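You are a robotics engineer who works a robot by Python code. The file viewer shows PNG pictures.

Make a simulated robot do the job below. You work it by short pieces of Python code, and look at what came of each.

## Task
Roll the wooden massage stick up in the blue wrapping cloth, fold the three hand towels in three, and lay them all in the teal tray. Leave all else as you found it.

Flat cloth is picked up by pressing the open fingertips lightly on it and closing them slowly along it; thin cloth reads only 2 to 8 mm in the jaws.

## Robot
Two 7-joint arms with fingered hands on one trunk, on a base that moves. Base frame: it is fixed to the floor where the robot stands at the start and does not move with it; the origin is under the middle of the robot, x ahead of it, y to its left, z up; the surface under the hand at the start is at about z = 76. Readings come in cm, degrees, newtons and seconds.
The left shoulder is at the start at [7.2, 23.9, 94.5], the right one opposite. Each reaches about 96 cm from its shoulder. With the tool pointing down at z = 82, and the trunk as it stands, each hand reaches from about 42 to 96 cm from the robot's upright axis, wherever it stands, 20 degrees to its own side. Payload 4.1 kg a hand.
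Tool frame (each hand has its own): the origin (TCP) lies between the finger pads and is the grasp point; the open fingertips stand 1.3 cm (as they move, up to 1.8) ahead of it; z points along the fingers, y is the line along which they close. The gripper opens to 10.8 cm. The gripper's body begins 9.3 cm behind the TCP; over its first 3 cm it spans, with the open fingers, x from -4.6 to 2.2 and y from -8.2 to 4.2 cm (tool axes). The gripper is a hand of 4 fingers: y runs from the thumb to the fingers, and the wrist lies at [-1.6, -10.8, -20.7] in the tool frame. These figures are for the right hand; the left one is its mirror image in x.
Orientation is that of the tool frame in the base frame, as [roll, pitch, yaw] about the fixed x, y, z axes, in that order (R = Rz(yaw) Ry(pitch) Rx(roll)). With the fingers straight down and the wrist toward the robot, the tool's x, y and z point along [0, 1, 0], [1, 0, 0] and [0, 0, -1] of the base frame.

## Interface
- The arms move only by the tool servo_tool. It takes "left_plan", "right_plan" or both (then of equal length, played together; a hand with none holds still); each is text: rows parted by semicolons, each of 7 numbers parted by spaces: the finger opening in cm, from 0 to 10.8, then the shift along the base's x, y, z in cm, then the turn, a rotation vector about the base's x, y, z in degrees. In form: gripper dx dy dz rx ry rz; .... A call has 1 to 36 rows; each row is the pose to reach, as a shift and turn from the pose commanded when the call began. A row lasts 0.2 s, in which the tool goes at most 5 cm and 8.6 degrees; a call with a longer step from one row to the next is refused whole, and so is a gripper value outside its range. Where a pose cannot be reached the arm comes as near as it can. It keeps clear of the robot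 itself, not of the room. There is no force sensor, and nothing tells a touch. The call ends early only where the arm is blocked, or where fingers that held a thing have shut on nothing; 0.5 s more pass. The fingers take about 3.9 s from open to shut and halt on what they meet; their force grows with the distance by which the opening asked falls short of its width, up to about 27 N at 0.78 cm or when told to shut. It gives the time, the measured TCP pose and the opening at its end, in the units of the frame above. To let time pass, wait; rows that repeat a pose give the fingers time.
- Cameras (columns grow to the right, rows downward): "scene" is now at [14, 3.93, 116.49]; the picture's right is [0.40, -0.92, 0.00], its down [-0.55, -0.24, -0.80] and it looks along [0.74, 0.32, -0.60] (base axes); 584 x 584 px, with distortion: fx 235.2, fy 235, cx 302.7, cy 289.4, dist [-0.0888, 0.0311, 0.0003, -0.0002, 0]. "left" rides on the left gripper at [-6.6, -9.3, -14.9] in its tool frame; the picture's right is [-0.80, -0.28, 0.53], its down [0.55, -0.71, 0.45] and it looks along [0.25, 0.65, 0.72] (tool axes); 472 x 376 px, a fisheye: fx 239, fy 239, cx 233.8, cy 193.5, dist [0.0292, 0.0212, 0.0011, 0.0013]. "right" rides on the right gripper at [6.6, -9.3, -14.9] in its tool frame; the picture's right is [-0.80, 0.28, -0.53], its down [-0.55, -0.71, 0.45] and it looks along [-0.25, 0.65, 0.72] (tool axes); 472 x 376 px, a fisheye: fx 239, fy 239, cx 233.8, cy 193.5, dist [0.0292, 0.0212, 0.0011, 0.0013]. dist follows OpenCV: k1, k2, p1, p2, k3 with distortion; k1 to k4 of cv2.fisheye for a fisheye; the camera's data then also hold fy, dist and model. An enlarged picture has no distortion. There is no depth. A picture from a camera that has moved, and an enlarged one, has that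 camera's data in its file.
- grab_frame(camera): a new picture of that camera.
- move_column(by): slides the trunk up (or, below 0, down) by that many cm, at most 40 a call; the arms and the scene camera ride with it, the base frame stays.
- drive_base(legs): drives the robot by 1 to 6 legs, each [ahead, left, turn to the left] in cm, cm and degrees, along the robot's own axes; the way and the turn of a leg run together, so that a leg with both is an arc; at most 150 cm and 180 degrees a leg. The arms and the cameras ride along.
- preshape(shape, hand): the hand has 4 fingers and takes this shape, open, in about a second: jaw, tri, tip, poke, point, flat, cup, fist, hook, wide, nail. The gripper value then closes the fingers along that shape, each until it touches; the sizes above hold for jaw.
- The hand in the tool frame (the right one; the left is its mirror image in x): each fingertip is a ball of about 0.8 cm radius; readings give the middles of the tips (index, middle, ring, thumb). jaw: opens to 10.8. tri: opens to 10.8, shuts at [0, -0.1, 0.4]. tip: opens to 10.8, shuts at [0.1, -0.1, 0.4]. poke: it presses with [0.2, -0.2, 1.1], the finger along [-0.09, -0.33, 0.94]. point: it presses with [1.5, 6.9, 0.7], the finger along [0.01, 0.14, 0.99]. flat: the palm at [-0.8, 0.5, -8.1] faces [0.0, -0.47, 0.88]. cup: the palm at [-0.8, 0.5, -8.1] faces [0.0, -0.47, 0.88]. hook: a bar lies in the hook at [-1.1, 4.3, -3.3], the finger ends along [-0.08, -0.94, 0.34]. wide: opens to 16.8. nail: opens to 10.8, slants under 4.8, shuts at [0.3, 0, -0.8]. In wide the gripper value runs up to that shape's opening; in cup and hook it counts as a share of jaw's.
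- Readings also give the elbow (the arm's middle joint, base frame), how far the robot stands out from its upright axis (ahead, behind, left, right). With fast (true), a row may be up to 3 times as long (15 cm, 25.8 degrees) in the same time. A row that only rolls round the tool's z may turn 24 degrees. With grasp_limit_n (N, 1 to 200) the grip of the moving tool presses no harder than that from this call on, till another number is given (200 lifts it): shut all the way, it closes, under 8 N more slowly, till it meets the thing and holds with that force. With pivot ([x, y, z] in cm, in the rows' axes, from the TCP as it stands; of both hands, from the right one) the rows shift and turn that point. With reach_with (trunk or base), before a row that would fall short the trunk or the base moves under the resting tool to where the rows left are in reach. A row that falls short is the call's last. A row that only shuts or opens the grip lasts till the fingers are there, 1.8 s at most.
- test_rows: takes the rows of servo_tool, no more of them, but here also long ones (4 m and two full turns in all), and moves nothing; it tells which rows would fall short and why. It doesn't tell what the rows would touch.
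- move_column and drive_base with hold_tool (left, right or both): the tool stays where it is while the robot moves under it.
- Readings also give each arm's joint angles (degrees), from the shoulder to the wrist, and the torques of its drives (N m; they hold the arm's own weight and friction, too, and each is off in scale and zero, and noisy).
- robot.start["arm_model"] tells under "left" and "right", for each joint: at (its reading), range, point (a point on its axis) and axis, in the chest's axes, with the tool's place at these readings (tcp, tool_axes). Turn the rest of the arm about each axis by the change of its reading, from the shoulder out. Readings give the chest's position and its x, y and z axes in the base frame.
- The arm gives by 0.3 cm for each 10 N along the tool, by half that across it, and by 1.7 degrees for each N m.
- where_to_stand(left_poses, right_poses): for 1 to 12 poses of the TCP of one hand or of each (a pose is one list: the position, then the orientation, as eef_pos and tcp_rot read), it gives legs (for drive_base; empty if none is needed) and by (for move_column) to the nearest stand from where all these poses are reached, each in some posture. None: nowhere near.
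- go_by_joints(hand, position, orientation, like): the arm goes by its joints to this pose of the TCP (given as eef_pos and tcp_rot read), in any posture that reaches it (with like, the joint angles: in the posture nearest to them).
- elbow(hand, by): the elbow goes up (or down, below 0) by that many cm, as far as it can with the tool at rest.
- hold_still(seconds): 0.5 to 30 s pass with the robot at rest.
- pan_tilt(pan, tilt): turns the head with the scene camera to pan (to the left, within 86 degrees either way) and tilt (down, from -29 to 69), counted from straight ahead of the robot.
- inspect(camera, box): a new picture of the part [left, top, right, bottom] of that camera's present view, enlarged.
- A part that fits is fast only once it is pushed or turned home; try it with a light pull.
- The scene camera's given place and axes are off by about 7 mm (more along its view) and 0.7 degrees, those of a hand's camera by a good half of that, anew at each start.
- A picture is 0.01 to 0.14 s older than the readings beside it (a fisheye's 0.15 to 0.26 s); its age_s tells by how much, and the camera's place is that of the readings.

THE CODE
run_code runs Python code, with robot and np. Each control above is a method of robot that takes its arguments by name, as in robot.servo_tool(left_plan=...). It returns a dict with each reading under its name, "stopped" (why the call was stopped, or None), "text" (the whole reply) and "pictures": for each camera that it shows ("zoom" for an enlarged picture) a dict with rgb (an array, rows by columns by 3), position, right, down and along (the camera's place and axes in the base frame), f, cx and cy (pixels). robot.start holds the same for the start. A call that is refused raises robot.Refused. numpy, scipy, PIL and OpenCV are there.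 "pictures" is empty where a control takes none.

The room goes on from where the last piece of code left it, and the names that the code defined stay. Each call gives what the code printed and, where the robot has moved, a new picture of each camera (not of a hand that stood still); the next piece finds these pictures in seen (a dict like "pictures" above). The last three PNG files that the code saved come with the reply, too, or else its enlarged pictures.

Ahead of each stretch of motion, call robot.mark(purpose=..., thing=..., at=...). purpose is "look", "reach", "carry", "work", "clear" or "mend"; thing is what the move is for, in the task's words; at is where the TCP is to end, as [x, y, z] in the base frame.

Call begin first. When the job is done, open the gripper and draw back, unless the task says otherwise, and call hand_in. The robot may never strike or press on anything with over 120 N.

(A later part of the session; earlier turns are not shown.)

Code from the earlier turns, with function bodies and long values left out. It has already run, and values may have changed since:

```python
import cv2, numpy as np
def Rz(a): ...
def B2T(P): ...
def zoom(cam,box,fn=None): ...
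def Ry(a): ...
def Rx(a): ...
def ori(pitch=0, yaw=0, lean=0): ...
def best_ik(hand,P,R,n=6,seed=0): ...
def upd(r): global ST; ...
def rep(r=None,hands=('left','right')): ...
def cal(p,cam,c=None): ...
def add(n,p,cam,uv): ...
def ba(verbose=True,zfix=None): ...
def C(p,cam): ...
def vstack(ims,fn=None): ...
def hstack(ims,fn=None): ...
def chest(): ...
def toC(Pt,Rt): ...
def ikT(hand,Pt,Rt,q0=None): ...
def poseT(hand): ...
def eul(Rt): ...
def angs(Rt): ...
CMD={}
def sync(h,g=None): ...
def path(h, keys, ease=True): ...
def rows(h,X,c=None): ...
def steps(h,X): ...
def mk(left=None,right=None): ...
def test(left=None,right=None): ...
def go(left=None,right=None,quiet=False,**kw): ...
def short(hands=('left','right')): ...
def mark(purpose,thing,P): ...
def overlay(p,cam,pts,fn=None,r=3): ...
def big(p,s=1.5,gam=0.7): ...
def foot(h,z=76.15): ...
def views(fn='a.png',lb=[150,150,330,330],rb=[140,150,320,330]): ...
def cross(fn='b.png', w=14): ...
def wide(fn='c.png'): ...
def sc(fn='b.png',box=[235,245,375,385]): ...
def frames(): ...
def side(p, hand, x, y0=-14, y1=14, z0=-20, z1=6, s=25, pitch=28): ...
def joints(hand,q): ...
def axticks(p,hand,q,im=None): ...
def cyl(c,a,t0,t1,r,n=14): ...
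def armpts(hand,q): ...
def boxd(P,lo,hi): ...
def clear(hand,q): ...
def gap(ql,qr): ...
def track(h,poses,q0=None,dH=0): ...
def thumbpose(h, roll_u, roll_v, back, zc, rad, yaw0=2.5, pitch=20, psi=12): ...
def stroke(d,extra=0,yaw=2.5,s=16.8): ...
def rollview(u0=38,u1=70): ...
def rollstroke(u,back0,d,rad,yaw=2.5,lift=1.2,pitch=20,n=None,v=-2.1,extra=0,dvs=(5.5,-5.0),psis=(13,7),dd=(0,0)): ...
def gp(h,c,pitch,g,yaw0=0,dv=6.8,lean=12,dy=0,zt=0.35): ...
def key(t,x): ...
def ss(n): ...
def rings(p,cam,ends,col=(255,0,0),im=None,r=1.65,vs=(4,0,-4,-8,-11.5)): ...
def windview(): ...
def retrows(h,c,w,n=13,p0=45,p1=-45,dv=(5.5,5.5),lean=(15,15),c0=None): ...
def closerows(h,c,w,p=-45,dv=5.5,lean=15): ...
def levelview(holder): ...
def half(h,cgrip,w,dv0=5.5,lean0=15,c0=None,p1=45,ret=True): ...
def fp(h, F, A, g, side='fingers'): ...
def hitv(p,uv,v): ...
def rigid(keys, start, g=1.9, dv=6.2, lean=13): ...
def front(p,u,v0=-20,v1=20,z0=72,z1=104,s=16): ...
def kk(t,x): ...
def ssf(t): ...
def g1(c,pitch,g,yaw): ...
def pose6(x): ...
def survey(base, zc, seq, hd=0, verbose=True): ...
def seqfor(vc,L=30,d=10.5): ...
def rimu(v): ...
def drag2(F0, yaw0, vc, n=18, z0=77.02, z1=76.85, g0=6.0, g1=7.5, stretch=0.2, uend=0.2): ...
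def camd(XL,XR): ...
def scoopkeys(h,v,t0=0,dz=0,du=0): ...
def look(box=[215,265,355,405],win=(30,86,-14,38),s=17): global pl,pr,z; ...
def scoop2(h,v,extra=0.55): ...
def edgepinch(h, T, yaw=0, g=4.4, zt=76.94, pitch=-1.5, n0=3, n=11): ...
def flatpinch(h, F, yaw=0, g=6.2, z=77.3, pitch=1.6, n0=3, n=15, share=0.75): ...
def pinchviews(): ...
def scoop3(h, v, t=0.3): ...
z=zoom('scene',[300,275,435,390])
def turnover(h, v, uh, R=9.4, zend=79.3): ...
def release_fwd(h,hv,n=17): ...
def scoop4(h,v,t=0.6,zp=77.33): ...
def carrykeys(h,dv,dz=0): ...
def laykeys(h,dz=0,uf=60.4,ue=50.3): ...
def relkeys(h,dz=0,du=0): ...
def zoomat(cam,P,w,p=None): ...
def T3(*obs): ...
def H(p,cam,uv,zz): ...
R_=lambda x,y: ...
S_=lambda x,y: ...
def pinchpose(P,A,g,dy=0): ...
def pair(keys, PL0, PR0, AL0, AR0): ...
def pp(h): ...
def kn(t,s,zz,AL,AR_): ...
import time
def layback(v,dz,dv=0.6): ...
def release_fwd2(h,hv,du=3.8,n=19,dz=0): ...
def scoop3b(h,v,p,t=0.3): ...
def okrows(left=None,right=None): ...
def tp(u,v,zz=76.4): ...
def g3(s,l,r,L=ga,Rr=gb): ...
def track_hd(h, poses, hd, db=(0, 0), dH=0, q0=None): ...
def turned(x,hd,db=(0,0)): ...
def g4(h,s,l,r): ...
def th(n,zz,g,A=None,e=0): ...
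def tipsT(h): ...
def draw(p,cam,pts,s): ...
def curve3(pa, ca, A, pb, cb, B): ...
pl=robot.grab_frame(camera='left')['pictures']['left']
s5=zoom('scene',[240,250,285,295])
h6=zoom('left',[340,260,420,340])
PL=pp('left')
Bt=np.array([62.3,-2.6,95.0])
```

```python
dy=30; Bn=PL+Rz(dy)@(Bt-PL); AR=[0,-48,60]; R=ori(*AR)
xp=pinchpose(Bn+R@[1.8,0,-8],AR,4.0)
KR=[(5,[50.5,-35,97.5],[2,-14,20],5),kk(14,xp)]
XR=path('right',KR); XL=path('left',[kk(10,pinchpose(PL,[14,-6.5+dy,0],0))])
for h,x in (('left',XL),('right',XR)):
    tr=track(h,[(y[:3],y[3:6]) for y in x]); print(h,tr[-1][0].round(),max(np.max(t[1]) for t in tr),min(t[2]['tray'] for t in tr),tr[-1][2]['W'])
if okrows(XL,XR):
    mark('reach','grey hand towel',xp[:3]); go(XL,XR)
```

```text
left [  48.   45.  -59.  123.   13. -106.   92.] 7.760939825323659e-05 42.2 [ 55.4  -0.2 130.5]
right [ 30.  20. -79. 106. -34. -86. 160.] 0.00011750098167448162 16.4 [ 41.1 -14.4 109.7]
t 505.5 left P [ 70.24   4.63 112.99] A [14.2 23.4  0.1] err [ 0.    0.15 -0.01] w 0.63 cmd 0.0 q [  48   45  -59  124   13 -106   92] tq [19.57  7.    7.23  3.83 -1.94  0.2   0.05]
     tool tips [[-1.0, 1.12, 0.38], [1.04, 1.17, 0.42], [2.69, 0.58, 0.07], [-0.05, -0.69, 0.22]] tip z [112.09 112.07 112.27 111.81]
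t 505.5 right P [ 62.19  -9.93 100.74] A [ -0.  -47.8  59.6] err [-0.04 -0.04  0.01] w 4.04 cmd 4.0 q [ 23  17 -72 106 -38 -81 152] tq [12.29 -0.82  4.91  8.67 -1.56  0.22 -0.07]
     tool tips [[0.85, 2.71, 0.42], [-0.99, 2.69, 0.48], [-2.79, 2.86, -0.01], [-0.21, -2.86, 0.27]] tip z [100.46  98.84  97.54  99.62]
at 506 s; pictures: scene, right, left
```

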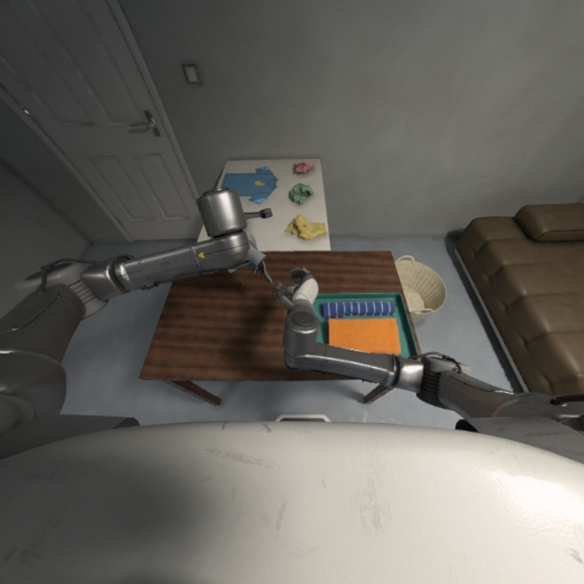

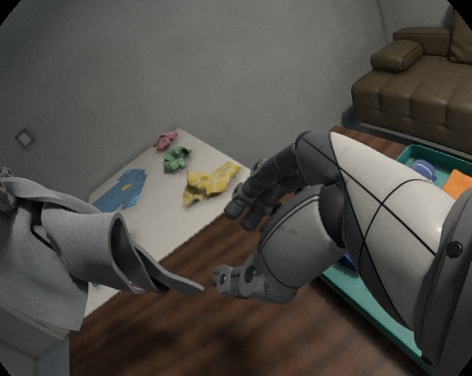

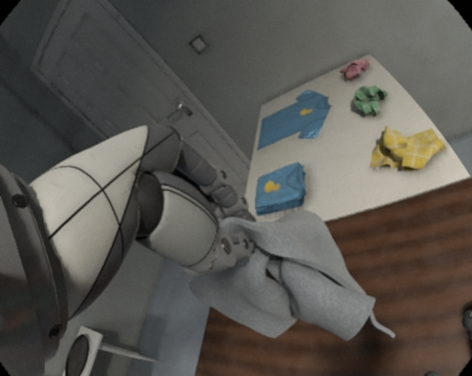

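```python
time.sleep(1.0); look([215,220,315,320],(40,100,-25,30),12); big(z,1.6,.8).save('c.png')
```

```text
at 507 s; pictures: b.png, c.png
```

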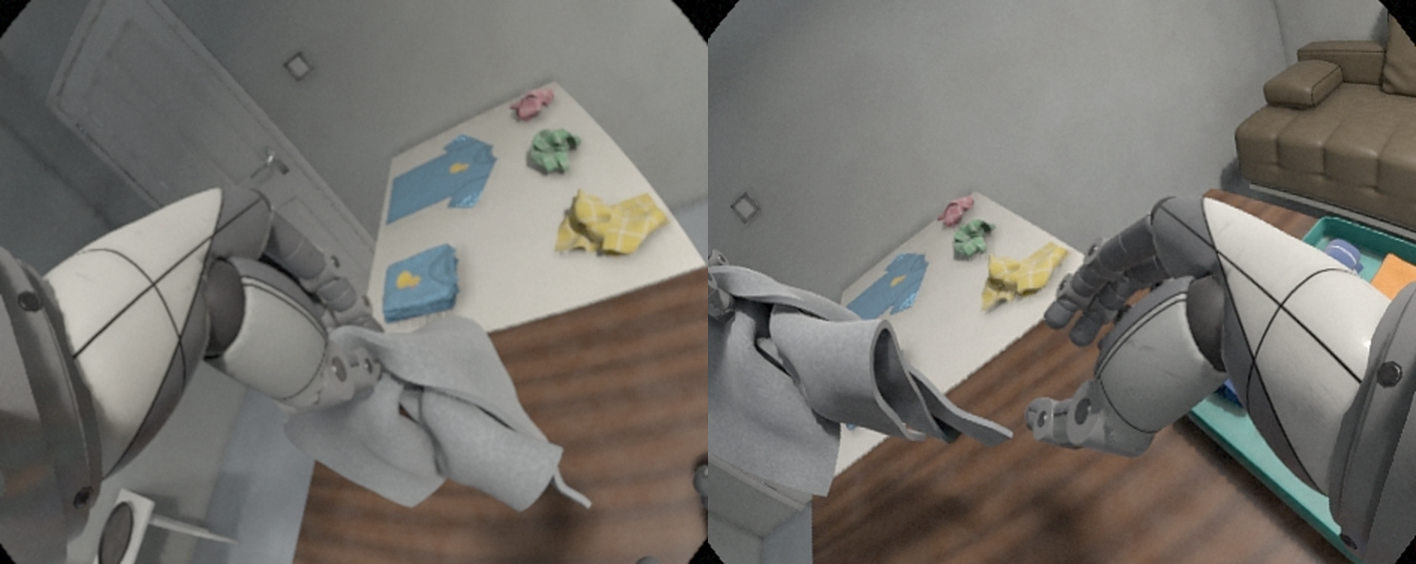

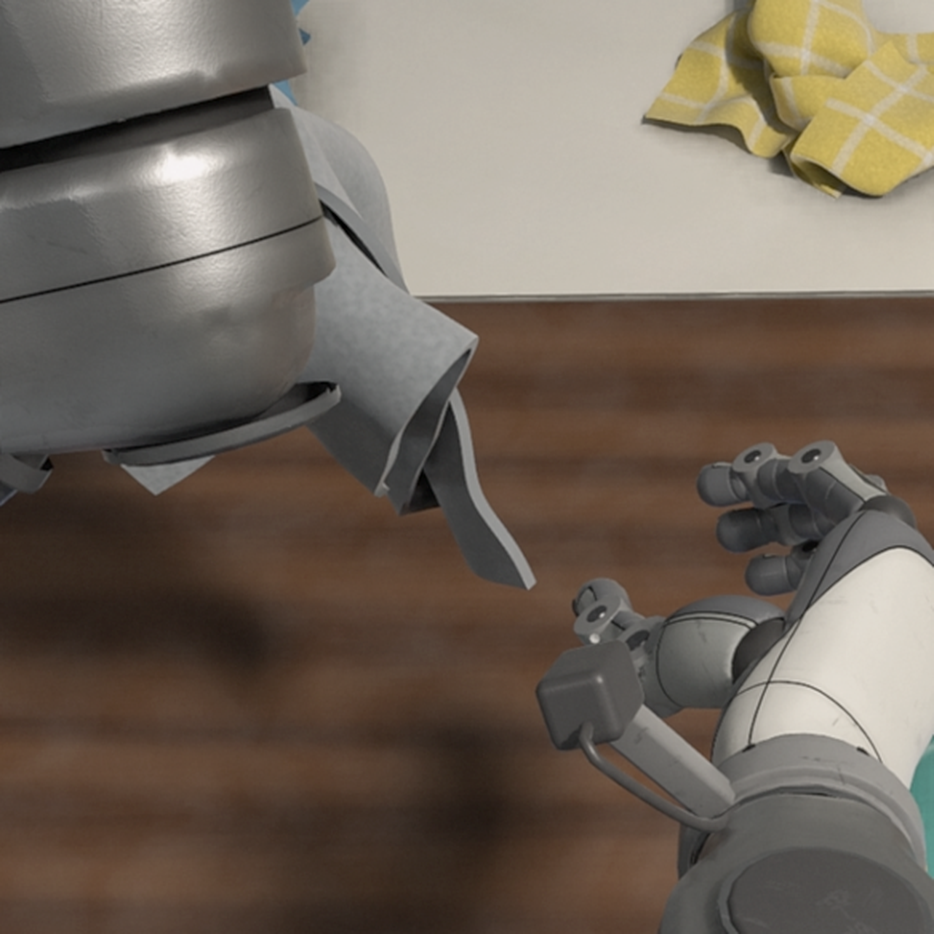

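```python
a1=zoom('left',[335,275,425,365]); a2=zoom('right',[115,225,225,335]); a3=zoom('scene',[245,250,290,295])
a1b=zoom('left',[335,275,425,365])
print(np.abs(a1['rgb'].astype(int)-a1b['rgb']).mean())
hstack([big(a1,1.3,.7),big(a2,1.3,.7),big(a3,1.05,.7)],'a.png')
```

```text
6.361739023747965
at 507 s; pictures: a.png
```

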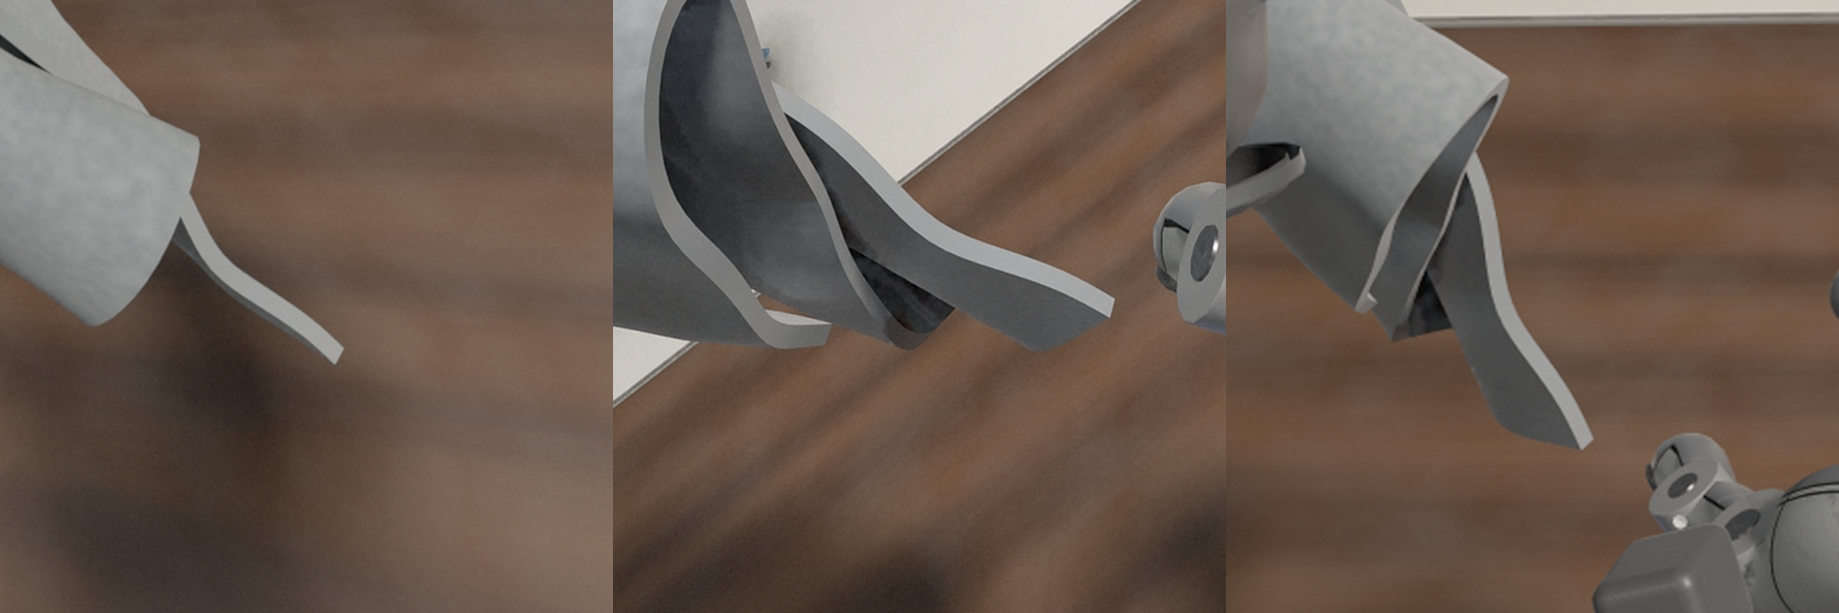

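```python
def t3(l,r,s):
    obs=[]
    if l: obs.append((a1,'left',np.array(l)/1.3))
    if r: obs.append((a2,'right',(np.array(r)-[613,0])/1.3))
    if s: obs.append((a3,'scene',(np.array(s)-[1226,0])/1.05))
    return T3(*obs)
Bc=t3((339,356),(1112,308),(1587,443)); print('B',Bc,t3((339,356),(1112,308),None),t3(None,(1112,308),(1587,443)))
eA=curve3(a2,'right',(np.array([(1060,277),(1000,258),(935,232),(860,170)])-[613,0])/1.3,a1,'left',np.array([(339,356),(290,315),(225,272),(185,205),(170,175)])/1.3); print(eA)
eC=curve3(a2,'right',(np.array([(1080,333),(1040,350)])-[613,0])/1.3,a3,'scene',(np.array([(1583,449),(1540,440),(1503,426),(1490,405)])-[1226,0])/1.05); print(eC)
P,R=poseT('right'); 
for q in [Bc[0]]+[e[0] for e in eA]+[e[0] for e in eC]: print(((q-P)@R).round(1))
print('other fold',t3(None,(910,345),(1393,340)),t3(None,(828,335),(1372,298)))
```

```text
B (array([65.5, -4.6, 94.3]), [0.16, 0.2, 0.2]) (array([65.5, -4.5, 94.1]), [0.13, 0.13]) (array([67.8, -4. , 91.5]), [0.07, 0.07])
[(array([65.2, -4.5, 96.3]), [0.0, 0.0]), (array([65.8, -3.8, 97.3]), [0.0, 0.0]), (array([66. , -3.3, 98.8]), [0.0, 0.0]), (array([ 65.6,  -3.4, 101.5]), [0.0, 0.0])]
[(array([69.6, -2.3, 89.3]), [0.0, 0.0]), (array([68.4, -1.8, 91.3]), [0.09, 0.09])]
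[-2.5 -1.7  8.5]
[-0.9 -2.   7.3]
[ 0.5 -2.1  7.6]
[ 2.  -2.4  7.3]
[ 4.2 -2.5  5.6]
[-4.5 -0.7 14.9]
[-3.  -1.9 13.5]
other fold (array([70.8,  1.2, 92. ]), [0.05, 0.05]) (array([68.7,  0.9, 96.2]), [0.2, 0.2])
at 507 s; pictures: none, as the robot has not moved
```

```python
Pg=np.array([66.35,-2.95,96.5]); AR=[0,-37,71]; R=ori(*AR)
KR=[kk(3,pinchpose(Pg+R@[0.2,-0.1,-5.2],[0,-41,67],4.2)),kk(8,pinchpose(Pg,AR,3.8))]
XR=path('right',KR)
tr=track('right',[(y[:3],y[3:6]) for y in XR]); print(tr[-1][0].round(),max(np.max(t[1]) for t in tr))
if okrows(None,XR):
    mark('reach','grey hand towel',XR[-1,:3]); go(None,XR)
```

```text
[ 23.  12. -69.  84. -52. -54. 169.] 0.00022221425481573832
t 508.9 right P [66.13 -3.22 96.61] A [  0.3 -36.8  71. ] err [-0.02 -0.01 -0.  ] w 3.58 cmd 3.8 q [ 20  11 -64  84 -54 -51 166] tq [12.82 -3.58  4.04  9.57 -0.97  0.03 -0.08]
     tool tips [[0.91, 2.61, 0.56], [-0.99, 2.69, 0.48], [-2.78, 2.73, -0.04], [-0.14, -2.64, 0.33]] tip z [96.49 94.72 93.2  95.57]
at 509 s; pictures: scene, right
```

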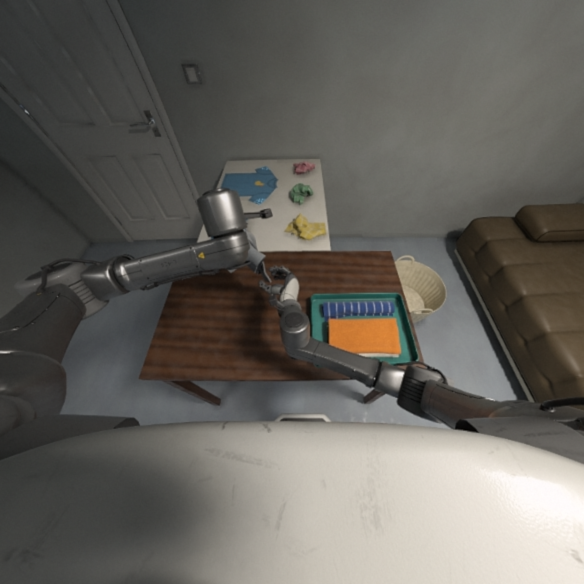

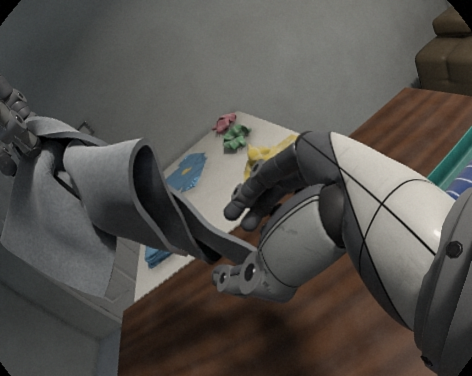

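```python
a1=zoom('left',[335,275,435,375]); a2=zoom('right',[165,180,285,300]); a3=zoom('scene',[245,250,295,300])
hstack([big(a1,1.3,.7),big(a2,1.3,.7),big(a3,1.05,.7)],'a.png')
```

```text
at 509 s; pictures: a.png
```

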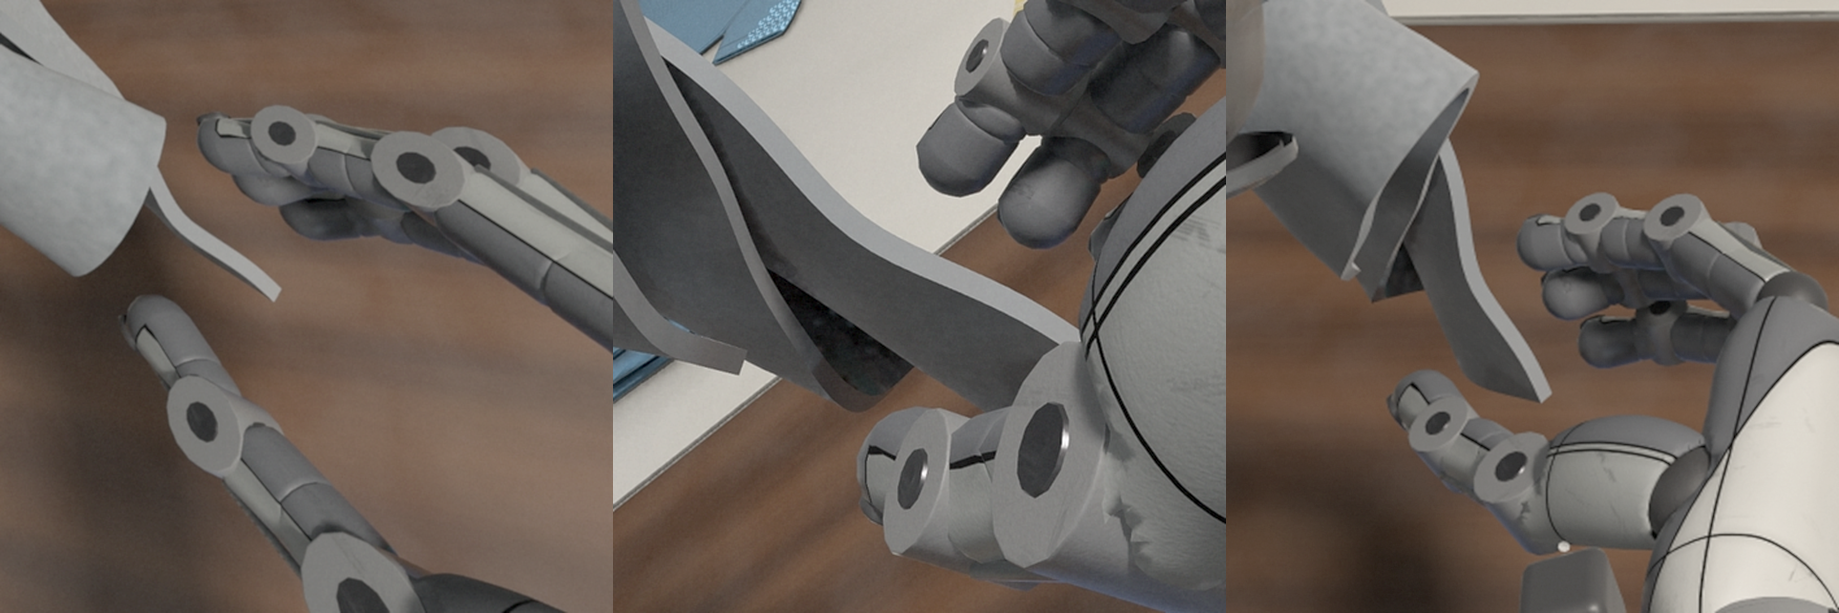

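```python
go(None,[(9,None,None,0)],grasp_limit_n=12)
```

```text
t 512.6 right P [66.1  -3.23 96.61] A [  0.3 -36.8  71. ] err [-0.05 -0.02 -0.  ] w 0.6 cmd 0.0 q [ 20  11 -64  84 -54 -51 166] tq [12.48 -4.33  4.84  9.15 -1.17  0.09  0.06]
     tool tips [[0.84, 1.0, 0.39], [-1.03, 0.98, 0.27], [-2.81, 0.46, 0.06], [0.16, -0.73, 0.22]] tip z [96.48 94.75 93.13 95.89]
at 513 s; pictures: scene, right
```

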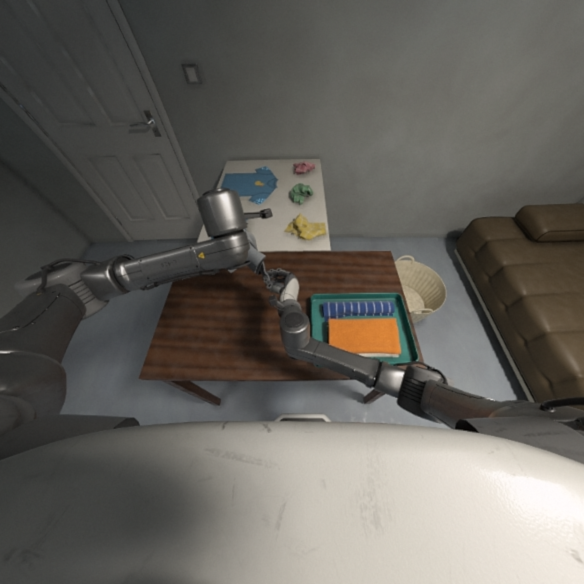

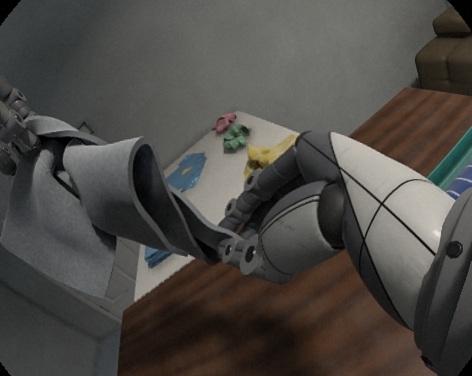

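```python
a1=zoom('left',[335,275,435,375]); a2=zoom('right',[165,180,285,300]); a3=zoom('scene',[245,250,295,300])
hstack([big(a1,1.3,.7),big(a2,1.3,.7),big(a3,1.05,.7)],'a.png'); print(pp('left'),pp('right'),np.linalg.norm(pp('left')-pp('right')))
```

```text
[ 70.32   4.52 112.66] [66.35 -2.95 96.5 ] 18.23793570065626
at 513 s; pictures: a.png
```

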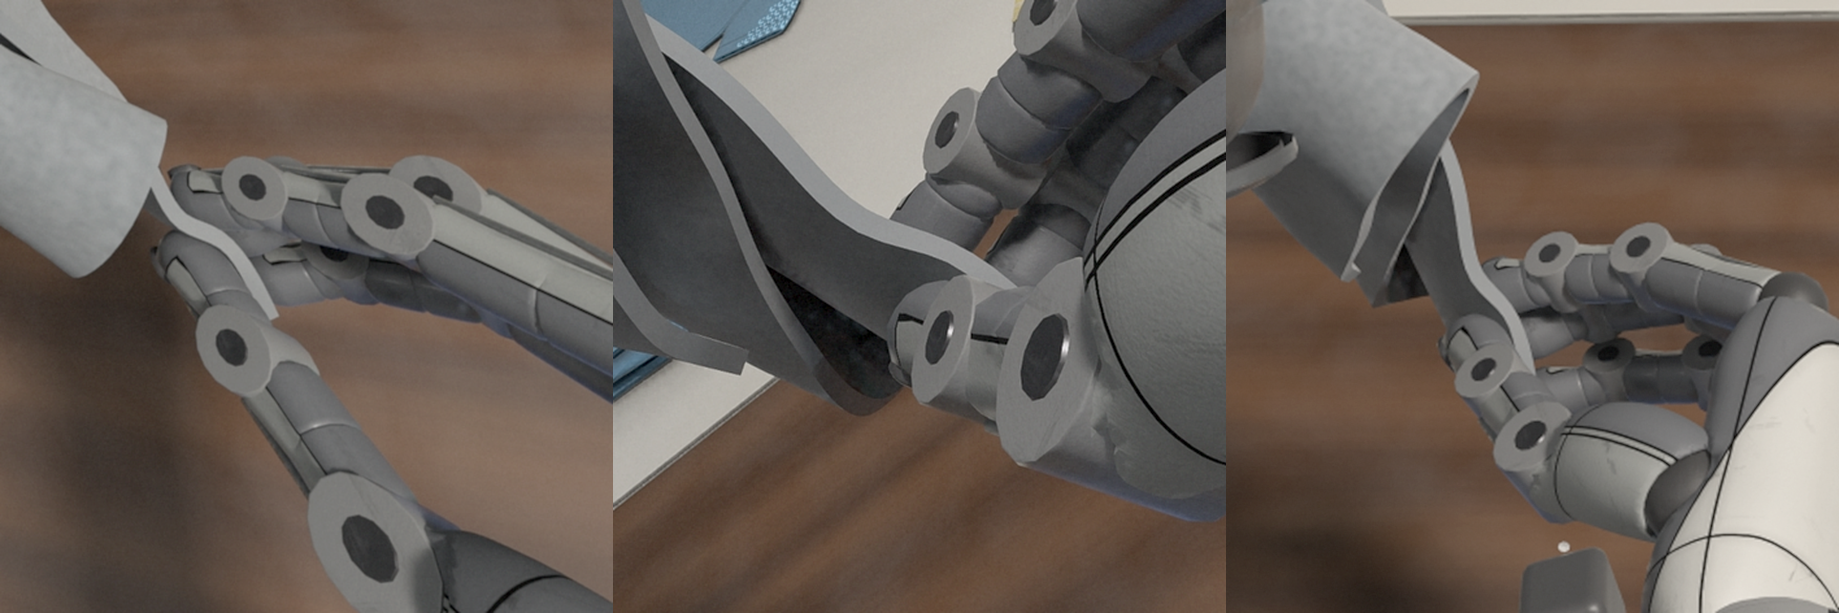

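```python
PL0,PR0=pp('left'),pp('right'); AL0,AR0=CMD['left'][3:6].copy(),CMD['right'][3:6].copy()
keys=[(7,[69,9,109],[10,14,-22],[68,-8,106],[8,-28,42]),(15,[67,5,104.5],[4,20,-50],[70,-7,117.3],[18,-20,5])]
XL,XR,Y=pair(keys,PL0,PR0,AL0,AR0)
print(np.linalg.norm(Y[:,:3]-Y[:,6:9],axis=1).round(1)); print(camd(XL,XR))
def handpts(h,x):
    s=1 if h=='right' else -1; R=ori(*x[3:6])
    Q=np.array([[0,0,0],[-1,2,-5],[-1,-4,-5],[-1,0,-10],[-1,-4,-12],[-1.6,-8,-17],[-1.6,-10.8,-20.7],[6.6,-9.3,-14.9]])*[s,1,1]
    return x[:3]+Q@R.T
rad=np.array([1.5,3,2.5,4,4,4.5,5,2.2])
def handgap(XL,XR): return np.array([(np.linalg.norm(handpts('left',a)[:,None]-handpts('right',b)[None],axis=2)-rad[:,None]-rad[None]).min() for a,b in zip(XL,XR)]).round(1)
print(handgap(XL,XR))
for h,x in (('left',XL),('right',XR)):
    tr=track(h,[(y[:3],y[3:6]) for y in x]); print(h,tr[6][0].round(),tr[-1][0].round(),max(np.max(t[1]) for t in tr))
test(XL,XR)
```

```text
[17.9 17.4 17.1 17.  17.2 17.4 17.3 16.9 16.4 16.2 16.2 16.5 17.  17.5 17.8]
[18.9 17.1 15.4 13.9 13.1 12.7 12.2 11.4 10.6 10.2 10.2 10.7 11.4 12.  12.5]
[14.5 12.7 11.   9.5  8.7  8.3  7.8  7.   6.2  5.8  5.8  6.3  7.   7.6  8.1]
left [ 28.  59. -46. 127.  15. -67.  94.] [ 10.  48. -36. 121.   7. -43. 105.] 0.0001341430281259595
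right [ 35.  16. -63. 108. -16. -85. 122.] [  49.   -4.  -49.   97.  -20. -112.   73.] 0.0014664585998230895
rows 15 {'left': (np.float64(1.1), np.float64(4.36)), 'right': (np.float64(1.92), np.float64(5.83))}
every row is in reach
left fingertips at the last pose, as now bent (base frame): [[62.3, 28.2, 105.3], [61.5, 29.3, 103.7], [60.1, 29.9, 102.7], [60.5, 27.5, 104.6]]
right fingertips at the last pose, as now bent (base frame): [[68.9, 18.5, 117.6], [69.0, 16.7, 117.6], [68.4, 14.9, 117.6], [67.3, 17.8, 117.2]]
at 513 s; pictures: scene
```

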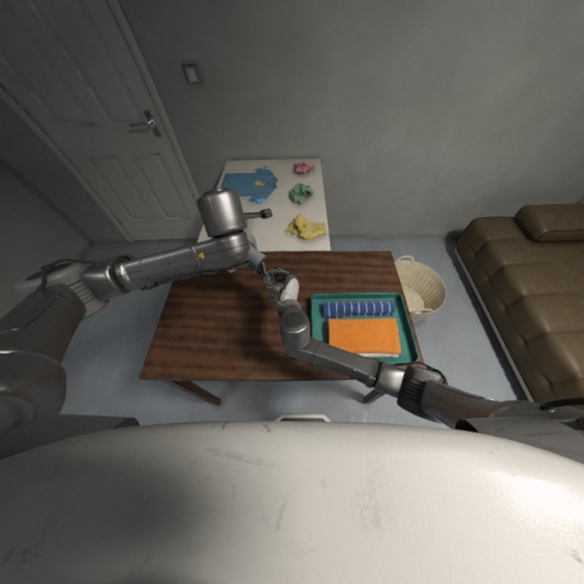

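```python
keys=[(7,[69,9,109],[10,14,-22],[68,-8,106],[8,-26,42]),(15,[67,5,104.5],[4,20,-50],[70,-7,117.3],[18,-14,5])]
XL,XR,Y=pair(keys,PL0,PR0,AL0,AR0)
if okrows(XL,XR):
    mark('carry','grey hand towel',XR[-1,:3]); go(XL,XR)
    c=CMD['left']
    KL=[(3,None,None,1.8),(6,c[:3]+[-2,2.5,0.5],None,3.3),(11,[59,12.5,102],[2,24,-58],4.2)]
    if okrows(KL):
        mark('clear','grey hand towel',KL[-1][1]); go(KL)
```

```text
t 516.9 left P [ 66.8    5.3  104.71] A [  3.9  20.3 -50.1] err [-0.09  0.05 -0.01] w 0.63 cmd 0.0 q [ 10  49 -37 122   5 -43 107] tq [12.09 10.09  6.37  7.15 -1.43  0.83 -0.03]
     tool tips [[-0.96, 1.13, 0.5], [0.98, 1.04, 0.24], [2.69, 0.58, 0.07], [-0.07, -0.63, 0.21]] tip z [104.38 103.05 101.83 103.8 ]
t 516.9 right P [ 69.88  -6.98 117.59] A [ 18.1 -14.1   5. ] err [-0.01  0.02 -0.04] w 0.6 cmd 0.0 q [  61   12  -64  106    4 -112   92] tq [20.51  1.35  9.36  5.04 -1.44  0.25  0.06]
     tool tips [[0.84, 1.0, 0.39], [-1.03, 0.98, 0.27], [-2.81, 0.46, 0.06], [0.16, -0.73, 0.22]] tip z [116.8  116.75 116.63 116.37]
t 520.3 left P [ 58.86  12.58 101.96] A [  1.7  24.3 -57.8] err [-0.14  0.08 -0.04] w 4.17 cmd 4.2 q [-12  51 -25 123   3 -24 107] tq [ 5.81 10.5   5.49  7.6  -1.27  0.76 -0.02]
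     tool tips [[-0.94, 2.81, 0.47], [1.02, 2.93, 0.34], [2.87, 2.98, -0.04], [0.21, -2.88, 0.36]] tip z [101.75 100.16  98.8  100.75]
at 521 s; pictures: scene, right, left
```

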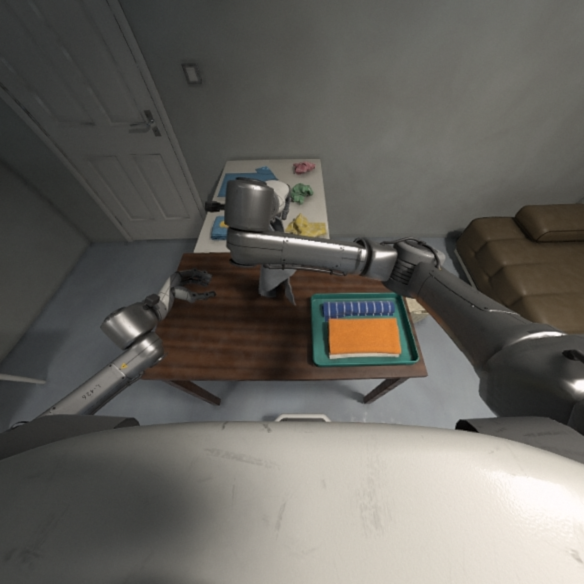

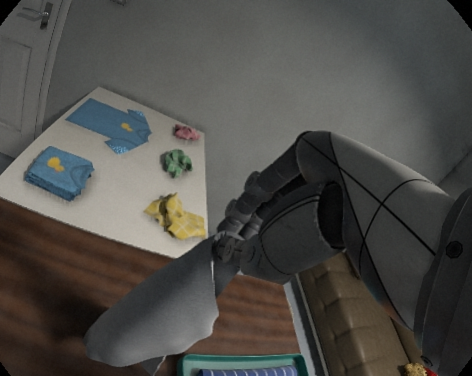

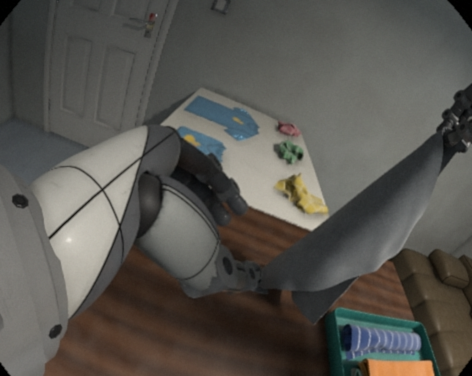

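```python
time.sleep(1.5); look([190,200,330,340],(40,100,-25,30),12); big(z,1.6,.8).save('c.png')
```

```text
at 524 s; pictures: b.png, c.png
```

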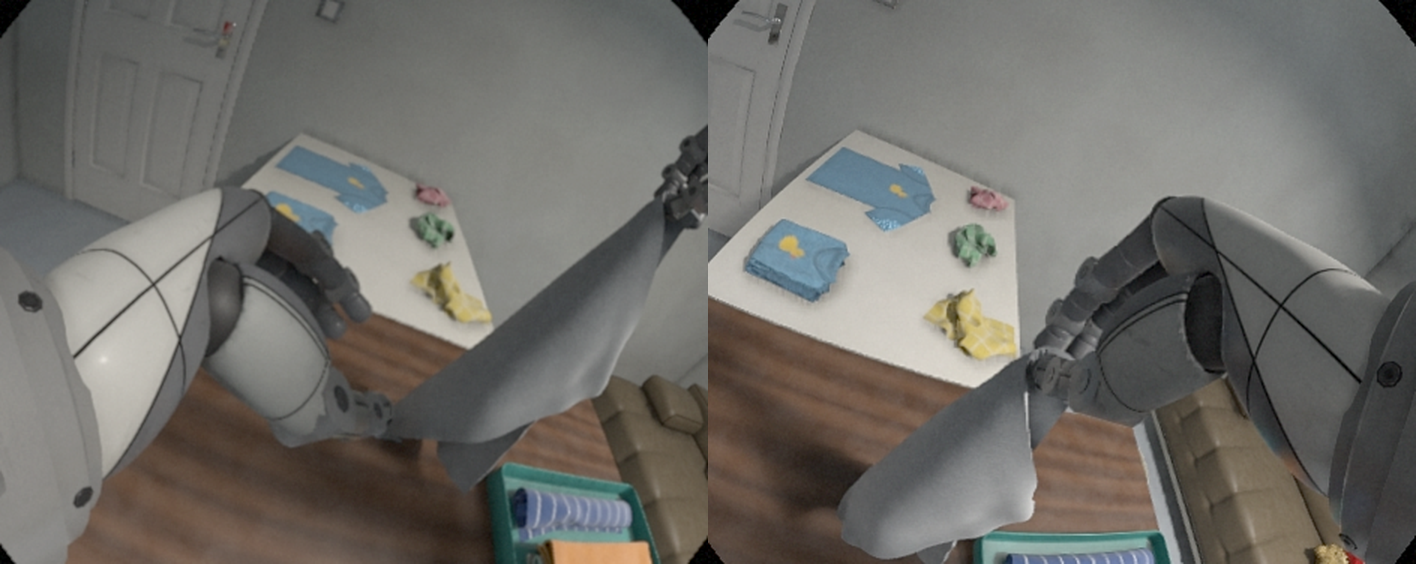

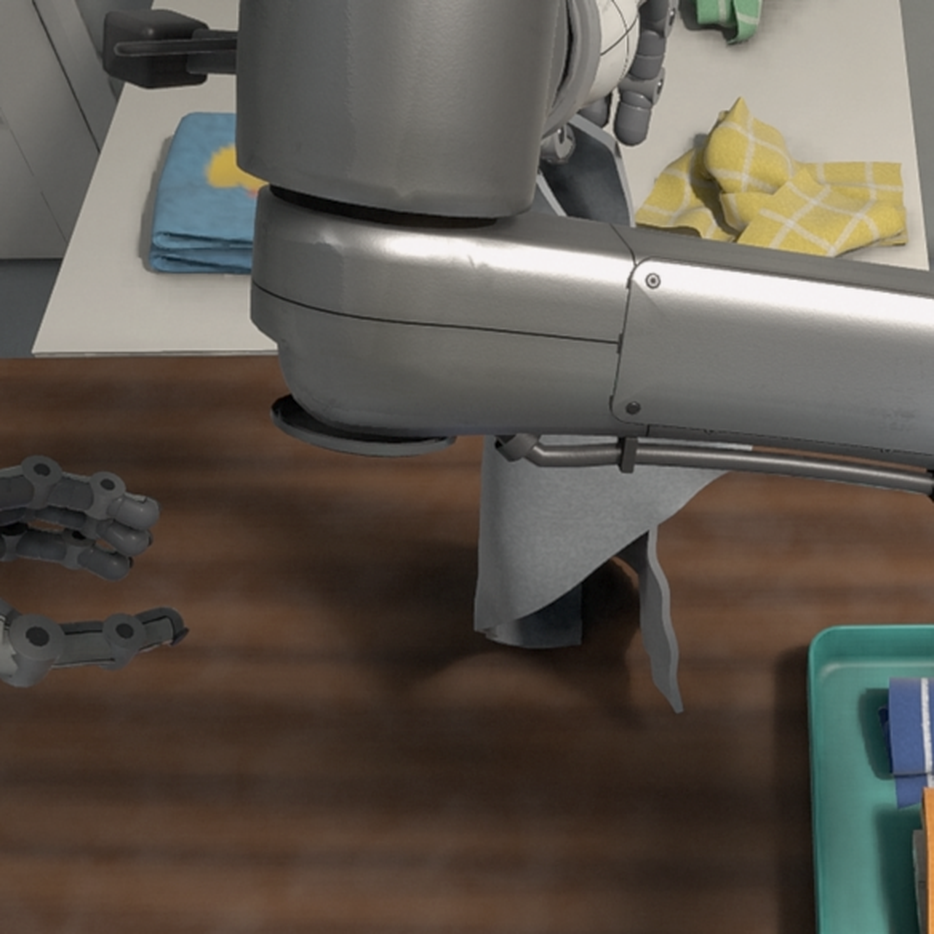

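```python
a1=zoom('left',[270,190,440,340]); a2=zoom('right',[80,225,250,376]); a3=zoom('scene',[250,250,315,315])
hstack([big(a1,1.3,.6),big(a2,1.3,.6),big(a3,1.05,.7)],'a.png')
```

```text
at 525 s; pictures: a.png
```

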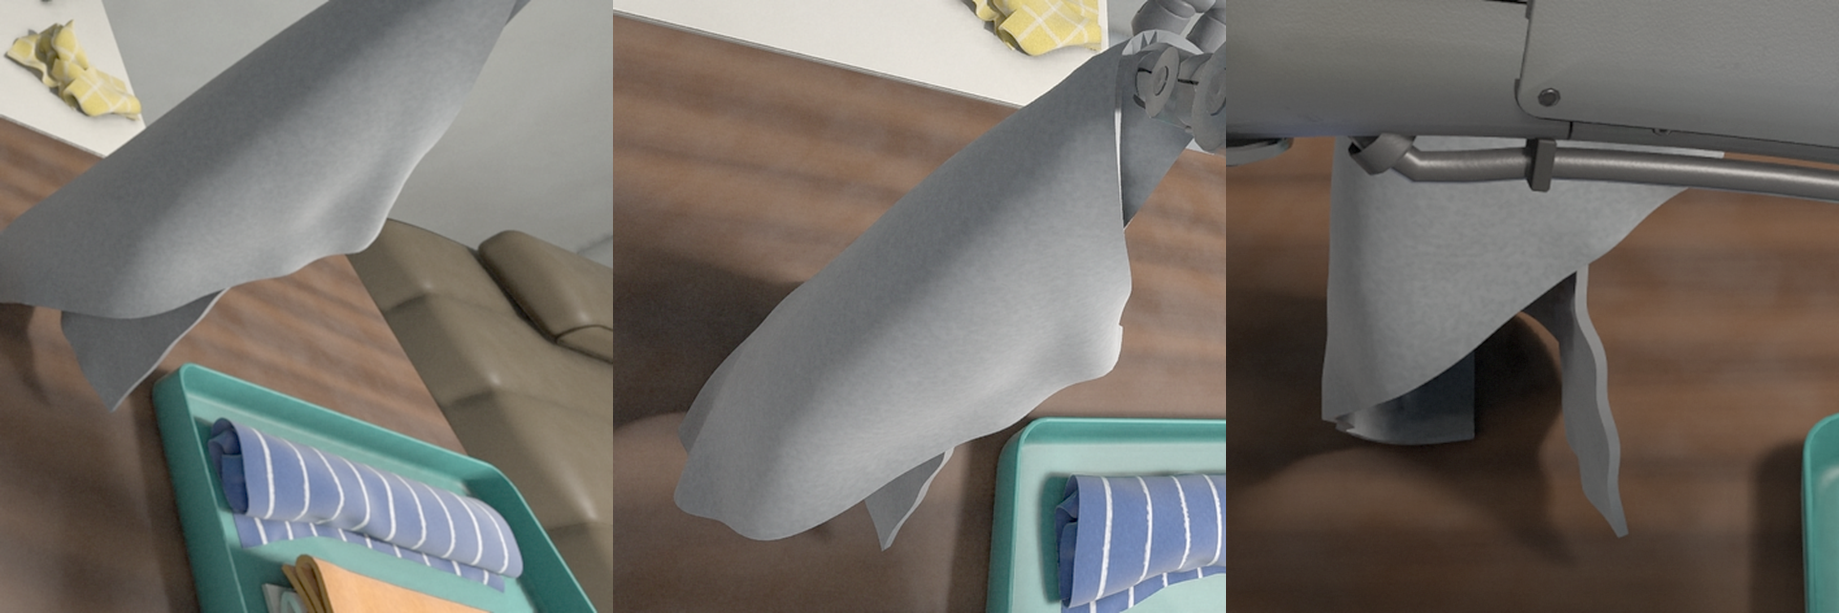

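```python
print('A',t3((375,245),(1118,355),None),'C',t3((113,410),(885,548),(1623,537)))
print(curve3(a2,'right',(np.array([(1060,385),(1020,422),(950,450),(880,490)])-[613,0])/1.3,a3,'scene',(np.array([(1690,187),(1640,230),(1580,268),(1480,345),(1400,395),(1340,415)])-[1226,0])/1.05))
print(curve3(a2,'right',(np.array([(1131,290),(1122,220),(1117,120)])-[613,0])/1.3,a1,'left',np.array([(388,215),(420,160),(465,100),(505,25),(520,0)])/1.3))
print(pp('right'))
def lim(q): 
    rg=np.array(robot.start['arm_model']['left']['range']); return float(np.min(np.minimum(q-rg[:,0],rg[:,1]-q)))
res=[]
for (u,v) in ((70,-7),(66,-7),(70,3),(66,3),(62,-7),(66,-14)):
  for yw in (-60,-80,-100):
    for pit in (18,0,-15):
        XR=path('right',[kk(14,pinchpose([u,v,116.5],[pit,yw,0],0))])
        tr=track('right',[(y[:3],y[3:6]) for y in XR[1::2]]); e=max(np.max(t[1]) for t in tr)
        if e<0.3: print(u,v,yw,pit,tr[-1][0].round(),round(e,2))
```

```text
A (array([ 68.1, -15. ,  99.9]), [0.09, 0.09]) C (array([ 64.7, -10.8,  80.1]), [0.13, 0.06, 0.08])
[(array([ 67.5, -13. ,  97.8]), [0.01, 0.01]), (array([ 66.2, -11.3,  97.4]), [0.0, 0.0]), (array([65.6, -9. , 95.6]), [0.01, 0.01]), (array([64.6, -6.7, 94.1]), [0.03, 0.03])]
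[(array([ 68.9, -12.8, 105. ]), [0.0, 0.0]), (array([ 68.3,  -8.8, 111.4]), [0.0, 0.0]), (array([ 69.7,  -7.9, 113.7]), [0.79, 0.79])]
[ 70.   -7.  117.3]
70 -7 -60 18 [ 104.    5. -100.   81.   80. -112.  153.] 0.0
70 -7 -60 0 [  93.   13.  -83.   86.   74. -112.  148.] 0.0
70 -7 -60 -15 [  84.   17.  -69.   88.   71. -112.  143.] 0.0
70 -7 -80 18 [ 109.   -5. -108.   61.  100. -112.  156.] 0.0
70 -7 -80 0 [  99.    9.  -87.   75.   89. -112.  162.] 0.0
70 -7 -80 -15 [  88.   16.  -72.   83.   81. -112.  163.] 0.0
70 -7 -100 0 [ 111.    2. -106.   60.  117. -103.  169.] 0.0
70 -7 -100 -15 [ 118.   10. -114.   75.  128.  -79.  169.] 0.0
66 -7 -60 18 [ 107.    5. -100.   90.   85. -112.  160.] 0.0
66 -7 -60 0 [  95.   15.  -84.   95.   79. -112.  156.] 0.0
66 -7 -60 -15 [  85.   19.  -71.   97.   76. -112.  151.] 0.0
66 -7 -80 18 [ 111.   -2. -106.   72.  104. -112.  165.] 0.0
66 -7 -80 0 [ 108.   11.  -97.   84.  102. -102.  169.] 0.0
66 -7 -100 18 [ 115.  -14. -124.   48.  131. -112.  162.] 0.0
66 -7 -100 0 [ 122.    0. -119.   70.  134.  -90.  169.] 0.0
70 3 -60 18 [ 104.  -14.  -98.   51.   77. -112.  140.] 0.0
70 3 -60 0 [  96.   -4.  -80.   62.   70. -112.  141.] 0.0
70 3 -60 -15 [  88.    0.  -66.   67.   66. -112.  138.] 0.0
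70 3 -80 0 [ 102.  -13.  -87.   41.   86. -112.  149.] 0.0
70 3 -80 -15 [  92.   -1.  -70.   60.   77. -112.  157.] 0.0
66 3 -60 18 [ 109.  -12. -100.   63.   86. -112.  150.] 0.0
66 3 -60 0 [  98.   -1.  -83.   73.   78. -112.  150.] 0.0
66 3 -60 -15 [  89.    4.  -69.   78.   72. -112.  148.] 0.0
66 3 -80 0 [ 104.   -7.  -88.   59.   94. -112.  162.] 0.0
66 3 -80 -15 [  93.    2.  -72.   73.   83. -112.  166.] 0.0
66 3 -100 0 [ 109.  -15.  -99.   37.  113. -112.  167.] 0.0
66 3 -100 -15 [ 122.   -4. -115.   62.  137.  -82.  169.] 0.0
62 -7 -60 18 [ 109.    6. -100.   97.   90. -112.  167.] 0.0
62 -7 -60 0 [  97.   16.  -85.  102.   84. -112.  164.] 0.0
62 -7 -60 -15 [  86.   20.  -72.  105.   79. -112.  159.] 0.0
62 -7 -80 18 [ 120.   -3. -112.   80.  116. -103.  169.] 0.0
62 -7 -80 0 [ 124.    7. -112.   91.  119.  -84.  169.] 0.0
62 -7 -100 18 [ 121.  -11. -123.   61.  137. -107.  169.] 0.0
62 -7 -100 0 [ 130.   -2. -124.   78.  144.  -82.  169.] 0.0
62 -7 -100 -15 [ 134.    6. -125.   91.  145.  -63.  169.] 0.0
66 -14 -60 18 [ 105.   16. -101.  102.   83. -112.  164.] 0.0
66 -14 -60 0 [  93.   25.  -85.  106.   78. -112.  157.] 0.0
66 -14 -60 -15 [  82.   29.  -70.  106.   76. -112.  150.] 0.0
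66 -14 -80 18 [ 114.    8. -111.   87.  106. -105.  169.] 0.0
66 -14 -80 0 [ 114.   19. -107.   96.  106.  -92.  169.] 0.0
66 -14 -100 18 [ 117.   -1. -122.   69.  128. -105.  169.] 0.0
66 -14 -100 0 [ 125.    8. -124.   83.  134.  -82.  169.] 0.0
at 525 s; pictures: none, as the robot has not moved
```

```python
Arel=np.array([68.1,-15,99.9])-pp('right')
for hold in ([70,-7,116.5],[70,2,116.5],[74,0,116.5]):
  for ywR in (-65,-80):
    XR=path('right',[kk(14,pinchpose(hold,[8,ywR,0],0))]); tr=track('right',[(y[:3],y[3:6]) for y in XR[1::2]]); eR=max(np.max(t[1]) for t in tr); qR=tr[-1][0]
    An=np.array(hold)+Rz(ywR+14)@Arel
    out=[]
    for ywL in (80,95,110):
      for ln in (-45,-65):
        A_=[0,ywL,ln]; R=ori(*A_)
        XL=path('left',[kk(10,pinchpose(An+R@[0,0,-7],A_,4)),kk(14,pinchpose(An+R@[-1.5,0,1.5],A_,4))])
        tr=track('left',[(y[:3],y[3:6]) for y in XL]); e=max(np.max(t[1]) for t in tr)
        out.append((ywL,ln,round(float(e),1),tr[-1][0].round().astype(int).tolist()))
    print(hold,ywR,round(float(eR),1),qR.round(),An.round(1)); 
    for o in out: print('    ',o)
```

```text
[70, -7, 116.5] -65 0.0 [ 100.    8.  -92.   81.   81. -112.  154.] [ 62.6 -10.6  99.1]
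     (80, -45, 0.0, [8, -13, -39, 92, -59, -89, 129])
     (80, -65, 0.0, [-6, -19, -31, 89, -85, -61, 148])
     (95, -45, 0.0, [12, -19, -34, 83, -65, -98, 139])
     (95, -65, 0.0, [2, -20, -33, 79, -85, -81, 159])
     (110, -45, 3.4, [20, -20, -33, 73, -61, -111, 152])
     (110, -65, 0.0, [15, -18, -37, 68, -75, -104, 169])
[70, -7, 116.5] -80 0.0 [ 104.    4.  -96.   69.   94. -112.  161.] [61.9 -8.5 99.1]
     (80, -45, 0.0, [6, -11, -38, 96, -59, -89, 128])
     (80, -65, 0.0, [-9, -18, -30, 92, -84, -59, 147])
     (95, -45, 0.0, [8, -19, -32, 86, -67, -95, 137])
     (95, -65, 0.0, [-1, -20, -31, 83, -87, -78, 157])
     (110, -45, 2.5, [17, -19, -32, 77, -64, -110, 150])
     (110, -65, 0.0, [11, -18, -34, 72, -79, -100, 167])
[70, 2, 116.5] -65 0.0 [ 102.   -8.  -90.   56.   79. -112.  144.] [62.6 -1.6 99.1]
     (80, -45, 0.0, [5, -3, -35, 103, -52, -88, 124])
     (80, -65, 0.0, [-9, -15, -23, 98, -77, -53, 141])
     (95, -45, 0.0, [7, -12, -30, 94, -62, -94, 132])
     (95, -65, 0.0, [-4, -19, -23, 90, -86, -68, 152])
     (110, -45, 0.0, [13, -17, -24, 85, -67, -102, 142])
     (110, -65, 0.0, [5, -18, -24, 81, -85, -89, 161])
[70, 2, 116.5] -80 0.1 [ 105.  -20. -101.   29.   95. -112.  143.] [61.9  0.5 99.1]
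     (80, -45, 0.0, [4, -1, -34, 106, -51, -87, 123])
     (80, -65, 0.0, [-11, -14, -22, 101, -76, -51, 139])
     (95, -45, 0.0, [6, -10, -29, 97, -61, -93, 131])
     (95, -65, 0.0, [-6, -18, -22, 93, -85, -66, 150])
     (110, -45, 0.0, [10, -17, -23, 88, -68, -100, 139])
     (110, -65, 0.0, [2, -18, -22, 84, -86, -85, 159])
[74, 0, 116.5] -65 0.0 [  97.   -9.  -87.   47.   69. -112.  135.] [66.6 -3.6 99.1]
     (80, -45, 0.0, [12, -5, -34, 95, -50, -88, 127])
     (80, -65, 0.0, [-2, -14, -23, 92, -76, -57, 143])
     (95, -45, 0.0, [14, -13, -28, 86, -60, -94, 135])
     (95, -65, 0.0, [4, -19, -22, 83, -84, -71, 154])
     (110, -45, 0.0, [20, -17, -23, 76, -63, -103, 146])
     (110, -65, 0.0, [14, -18, -24, 72, -80, -92, 164])
[74, 0, 116.5] -80 1.1 [ 102.  -20. -100.   22.   88. -110.  136.] [65.9 -1.5 99.1]
     (80, -45, 0.0, [10, -3, -33, 98, -49, -88, 126])
     (80, -65, 0.0, [-3, -13, -22, 94, -74, -55, 141])
     (95, -45, 0.0, [13, -11, -28, 89, -59, -94, 134])
     (95, -65, 0.0, [2, -17, -21, 86, -83, -70, 152])
     (110, -45, 0.0, [18, -17, -21, 79, -65, -101, 143])
     (110, -65, 0.0, [11, -18, -22, 76, -82, -89, 162])
at 525 s; pictures: none, as the robot has not moved
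```

```python
hold=np.array([70,-3.5,117.3]); ywR=-76
XR=path('right',[kk(15,pinchpose(hold,[6,ywR,0],0))])
An=hold+Rz(ywR+14)@Arel; AL=[0,97,-62]; R=ori(*AL)
xp=pinchpose(An+R@[0,-0.5,-9.5],AL,5.0)
XL=path('left',[(7,[54.5,5,103],[1,60,-60],4.8),kk(15,xp)])
print(An.round(1),xp.round(1),handgap(XL,XR).min())
for h,x in (('left',XL),('right',XR)):
    tr=track(h,[(y[:3],y[3:6]) for y in x]); print(h,tr[-1][0].round(),max(np.max(t[1]) for t in tr),min(t[2]['tray'] for t in tr),tr[-1][2]['W'])
if okrows(XL,XR):
    mark('reach','grey hand towel',xp[:3]); go(XL,XR)
```

```text
[62.  -5.6 99.9] [ 53.5  -7.1 104.5   0.   97.  -62.    5. ] 16.8
left [-16. -20. -42. 101. -91. -82. 147.] 0.0002371652492342454 21.9 [ 35.9 -20.2 112.8]
right [ 104.    0.  -93.   65.   91. -112.  156.] 0.0015836670198224748 38.0 [ 65.3   8.7 137.1]
t 528.7 left P [ 53.39  -7.1  104.58] A [ -0.2  97.3 -61.8] err [-0.08  0.03  0.06] w 4.97 cmd 5.0 q [   5   -2  -59  104  -69 -114  152] tq [ 6.61 -8.85  0.23  7.72 -1.57  0.33 -0.03]
     tool tips [[-0.85, 3.28, 0.45], [1.0, 3.25, 0.41], [2.82, 3.35, -0.06], [0.28, -3.28, 0.29]] tip z [104.31 102.7  101.32 103.4 ]
t 528.7 right P [ 69.96  -3.44 117.65] A [  6.1 -76.   -0.3] err [-0.03  0.03  0.  ] w 0.24 cmd 0.0 q [ 104    0  -92   66   90 -113  157] tq [23.33  8.38  7.85 -2.65 -1.26 -0.81  0.08]
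     tool tips [[0.84, 0.73, 0.45], [-0.99, 0.96, 0.34], [-2.67, 0.48, 0.01], [0.11, -0.81, 0.23]] tip z [116.48 116.62 116.91 116.53]
at 529 s; pictures: scene, right, left
```

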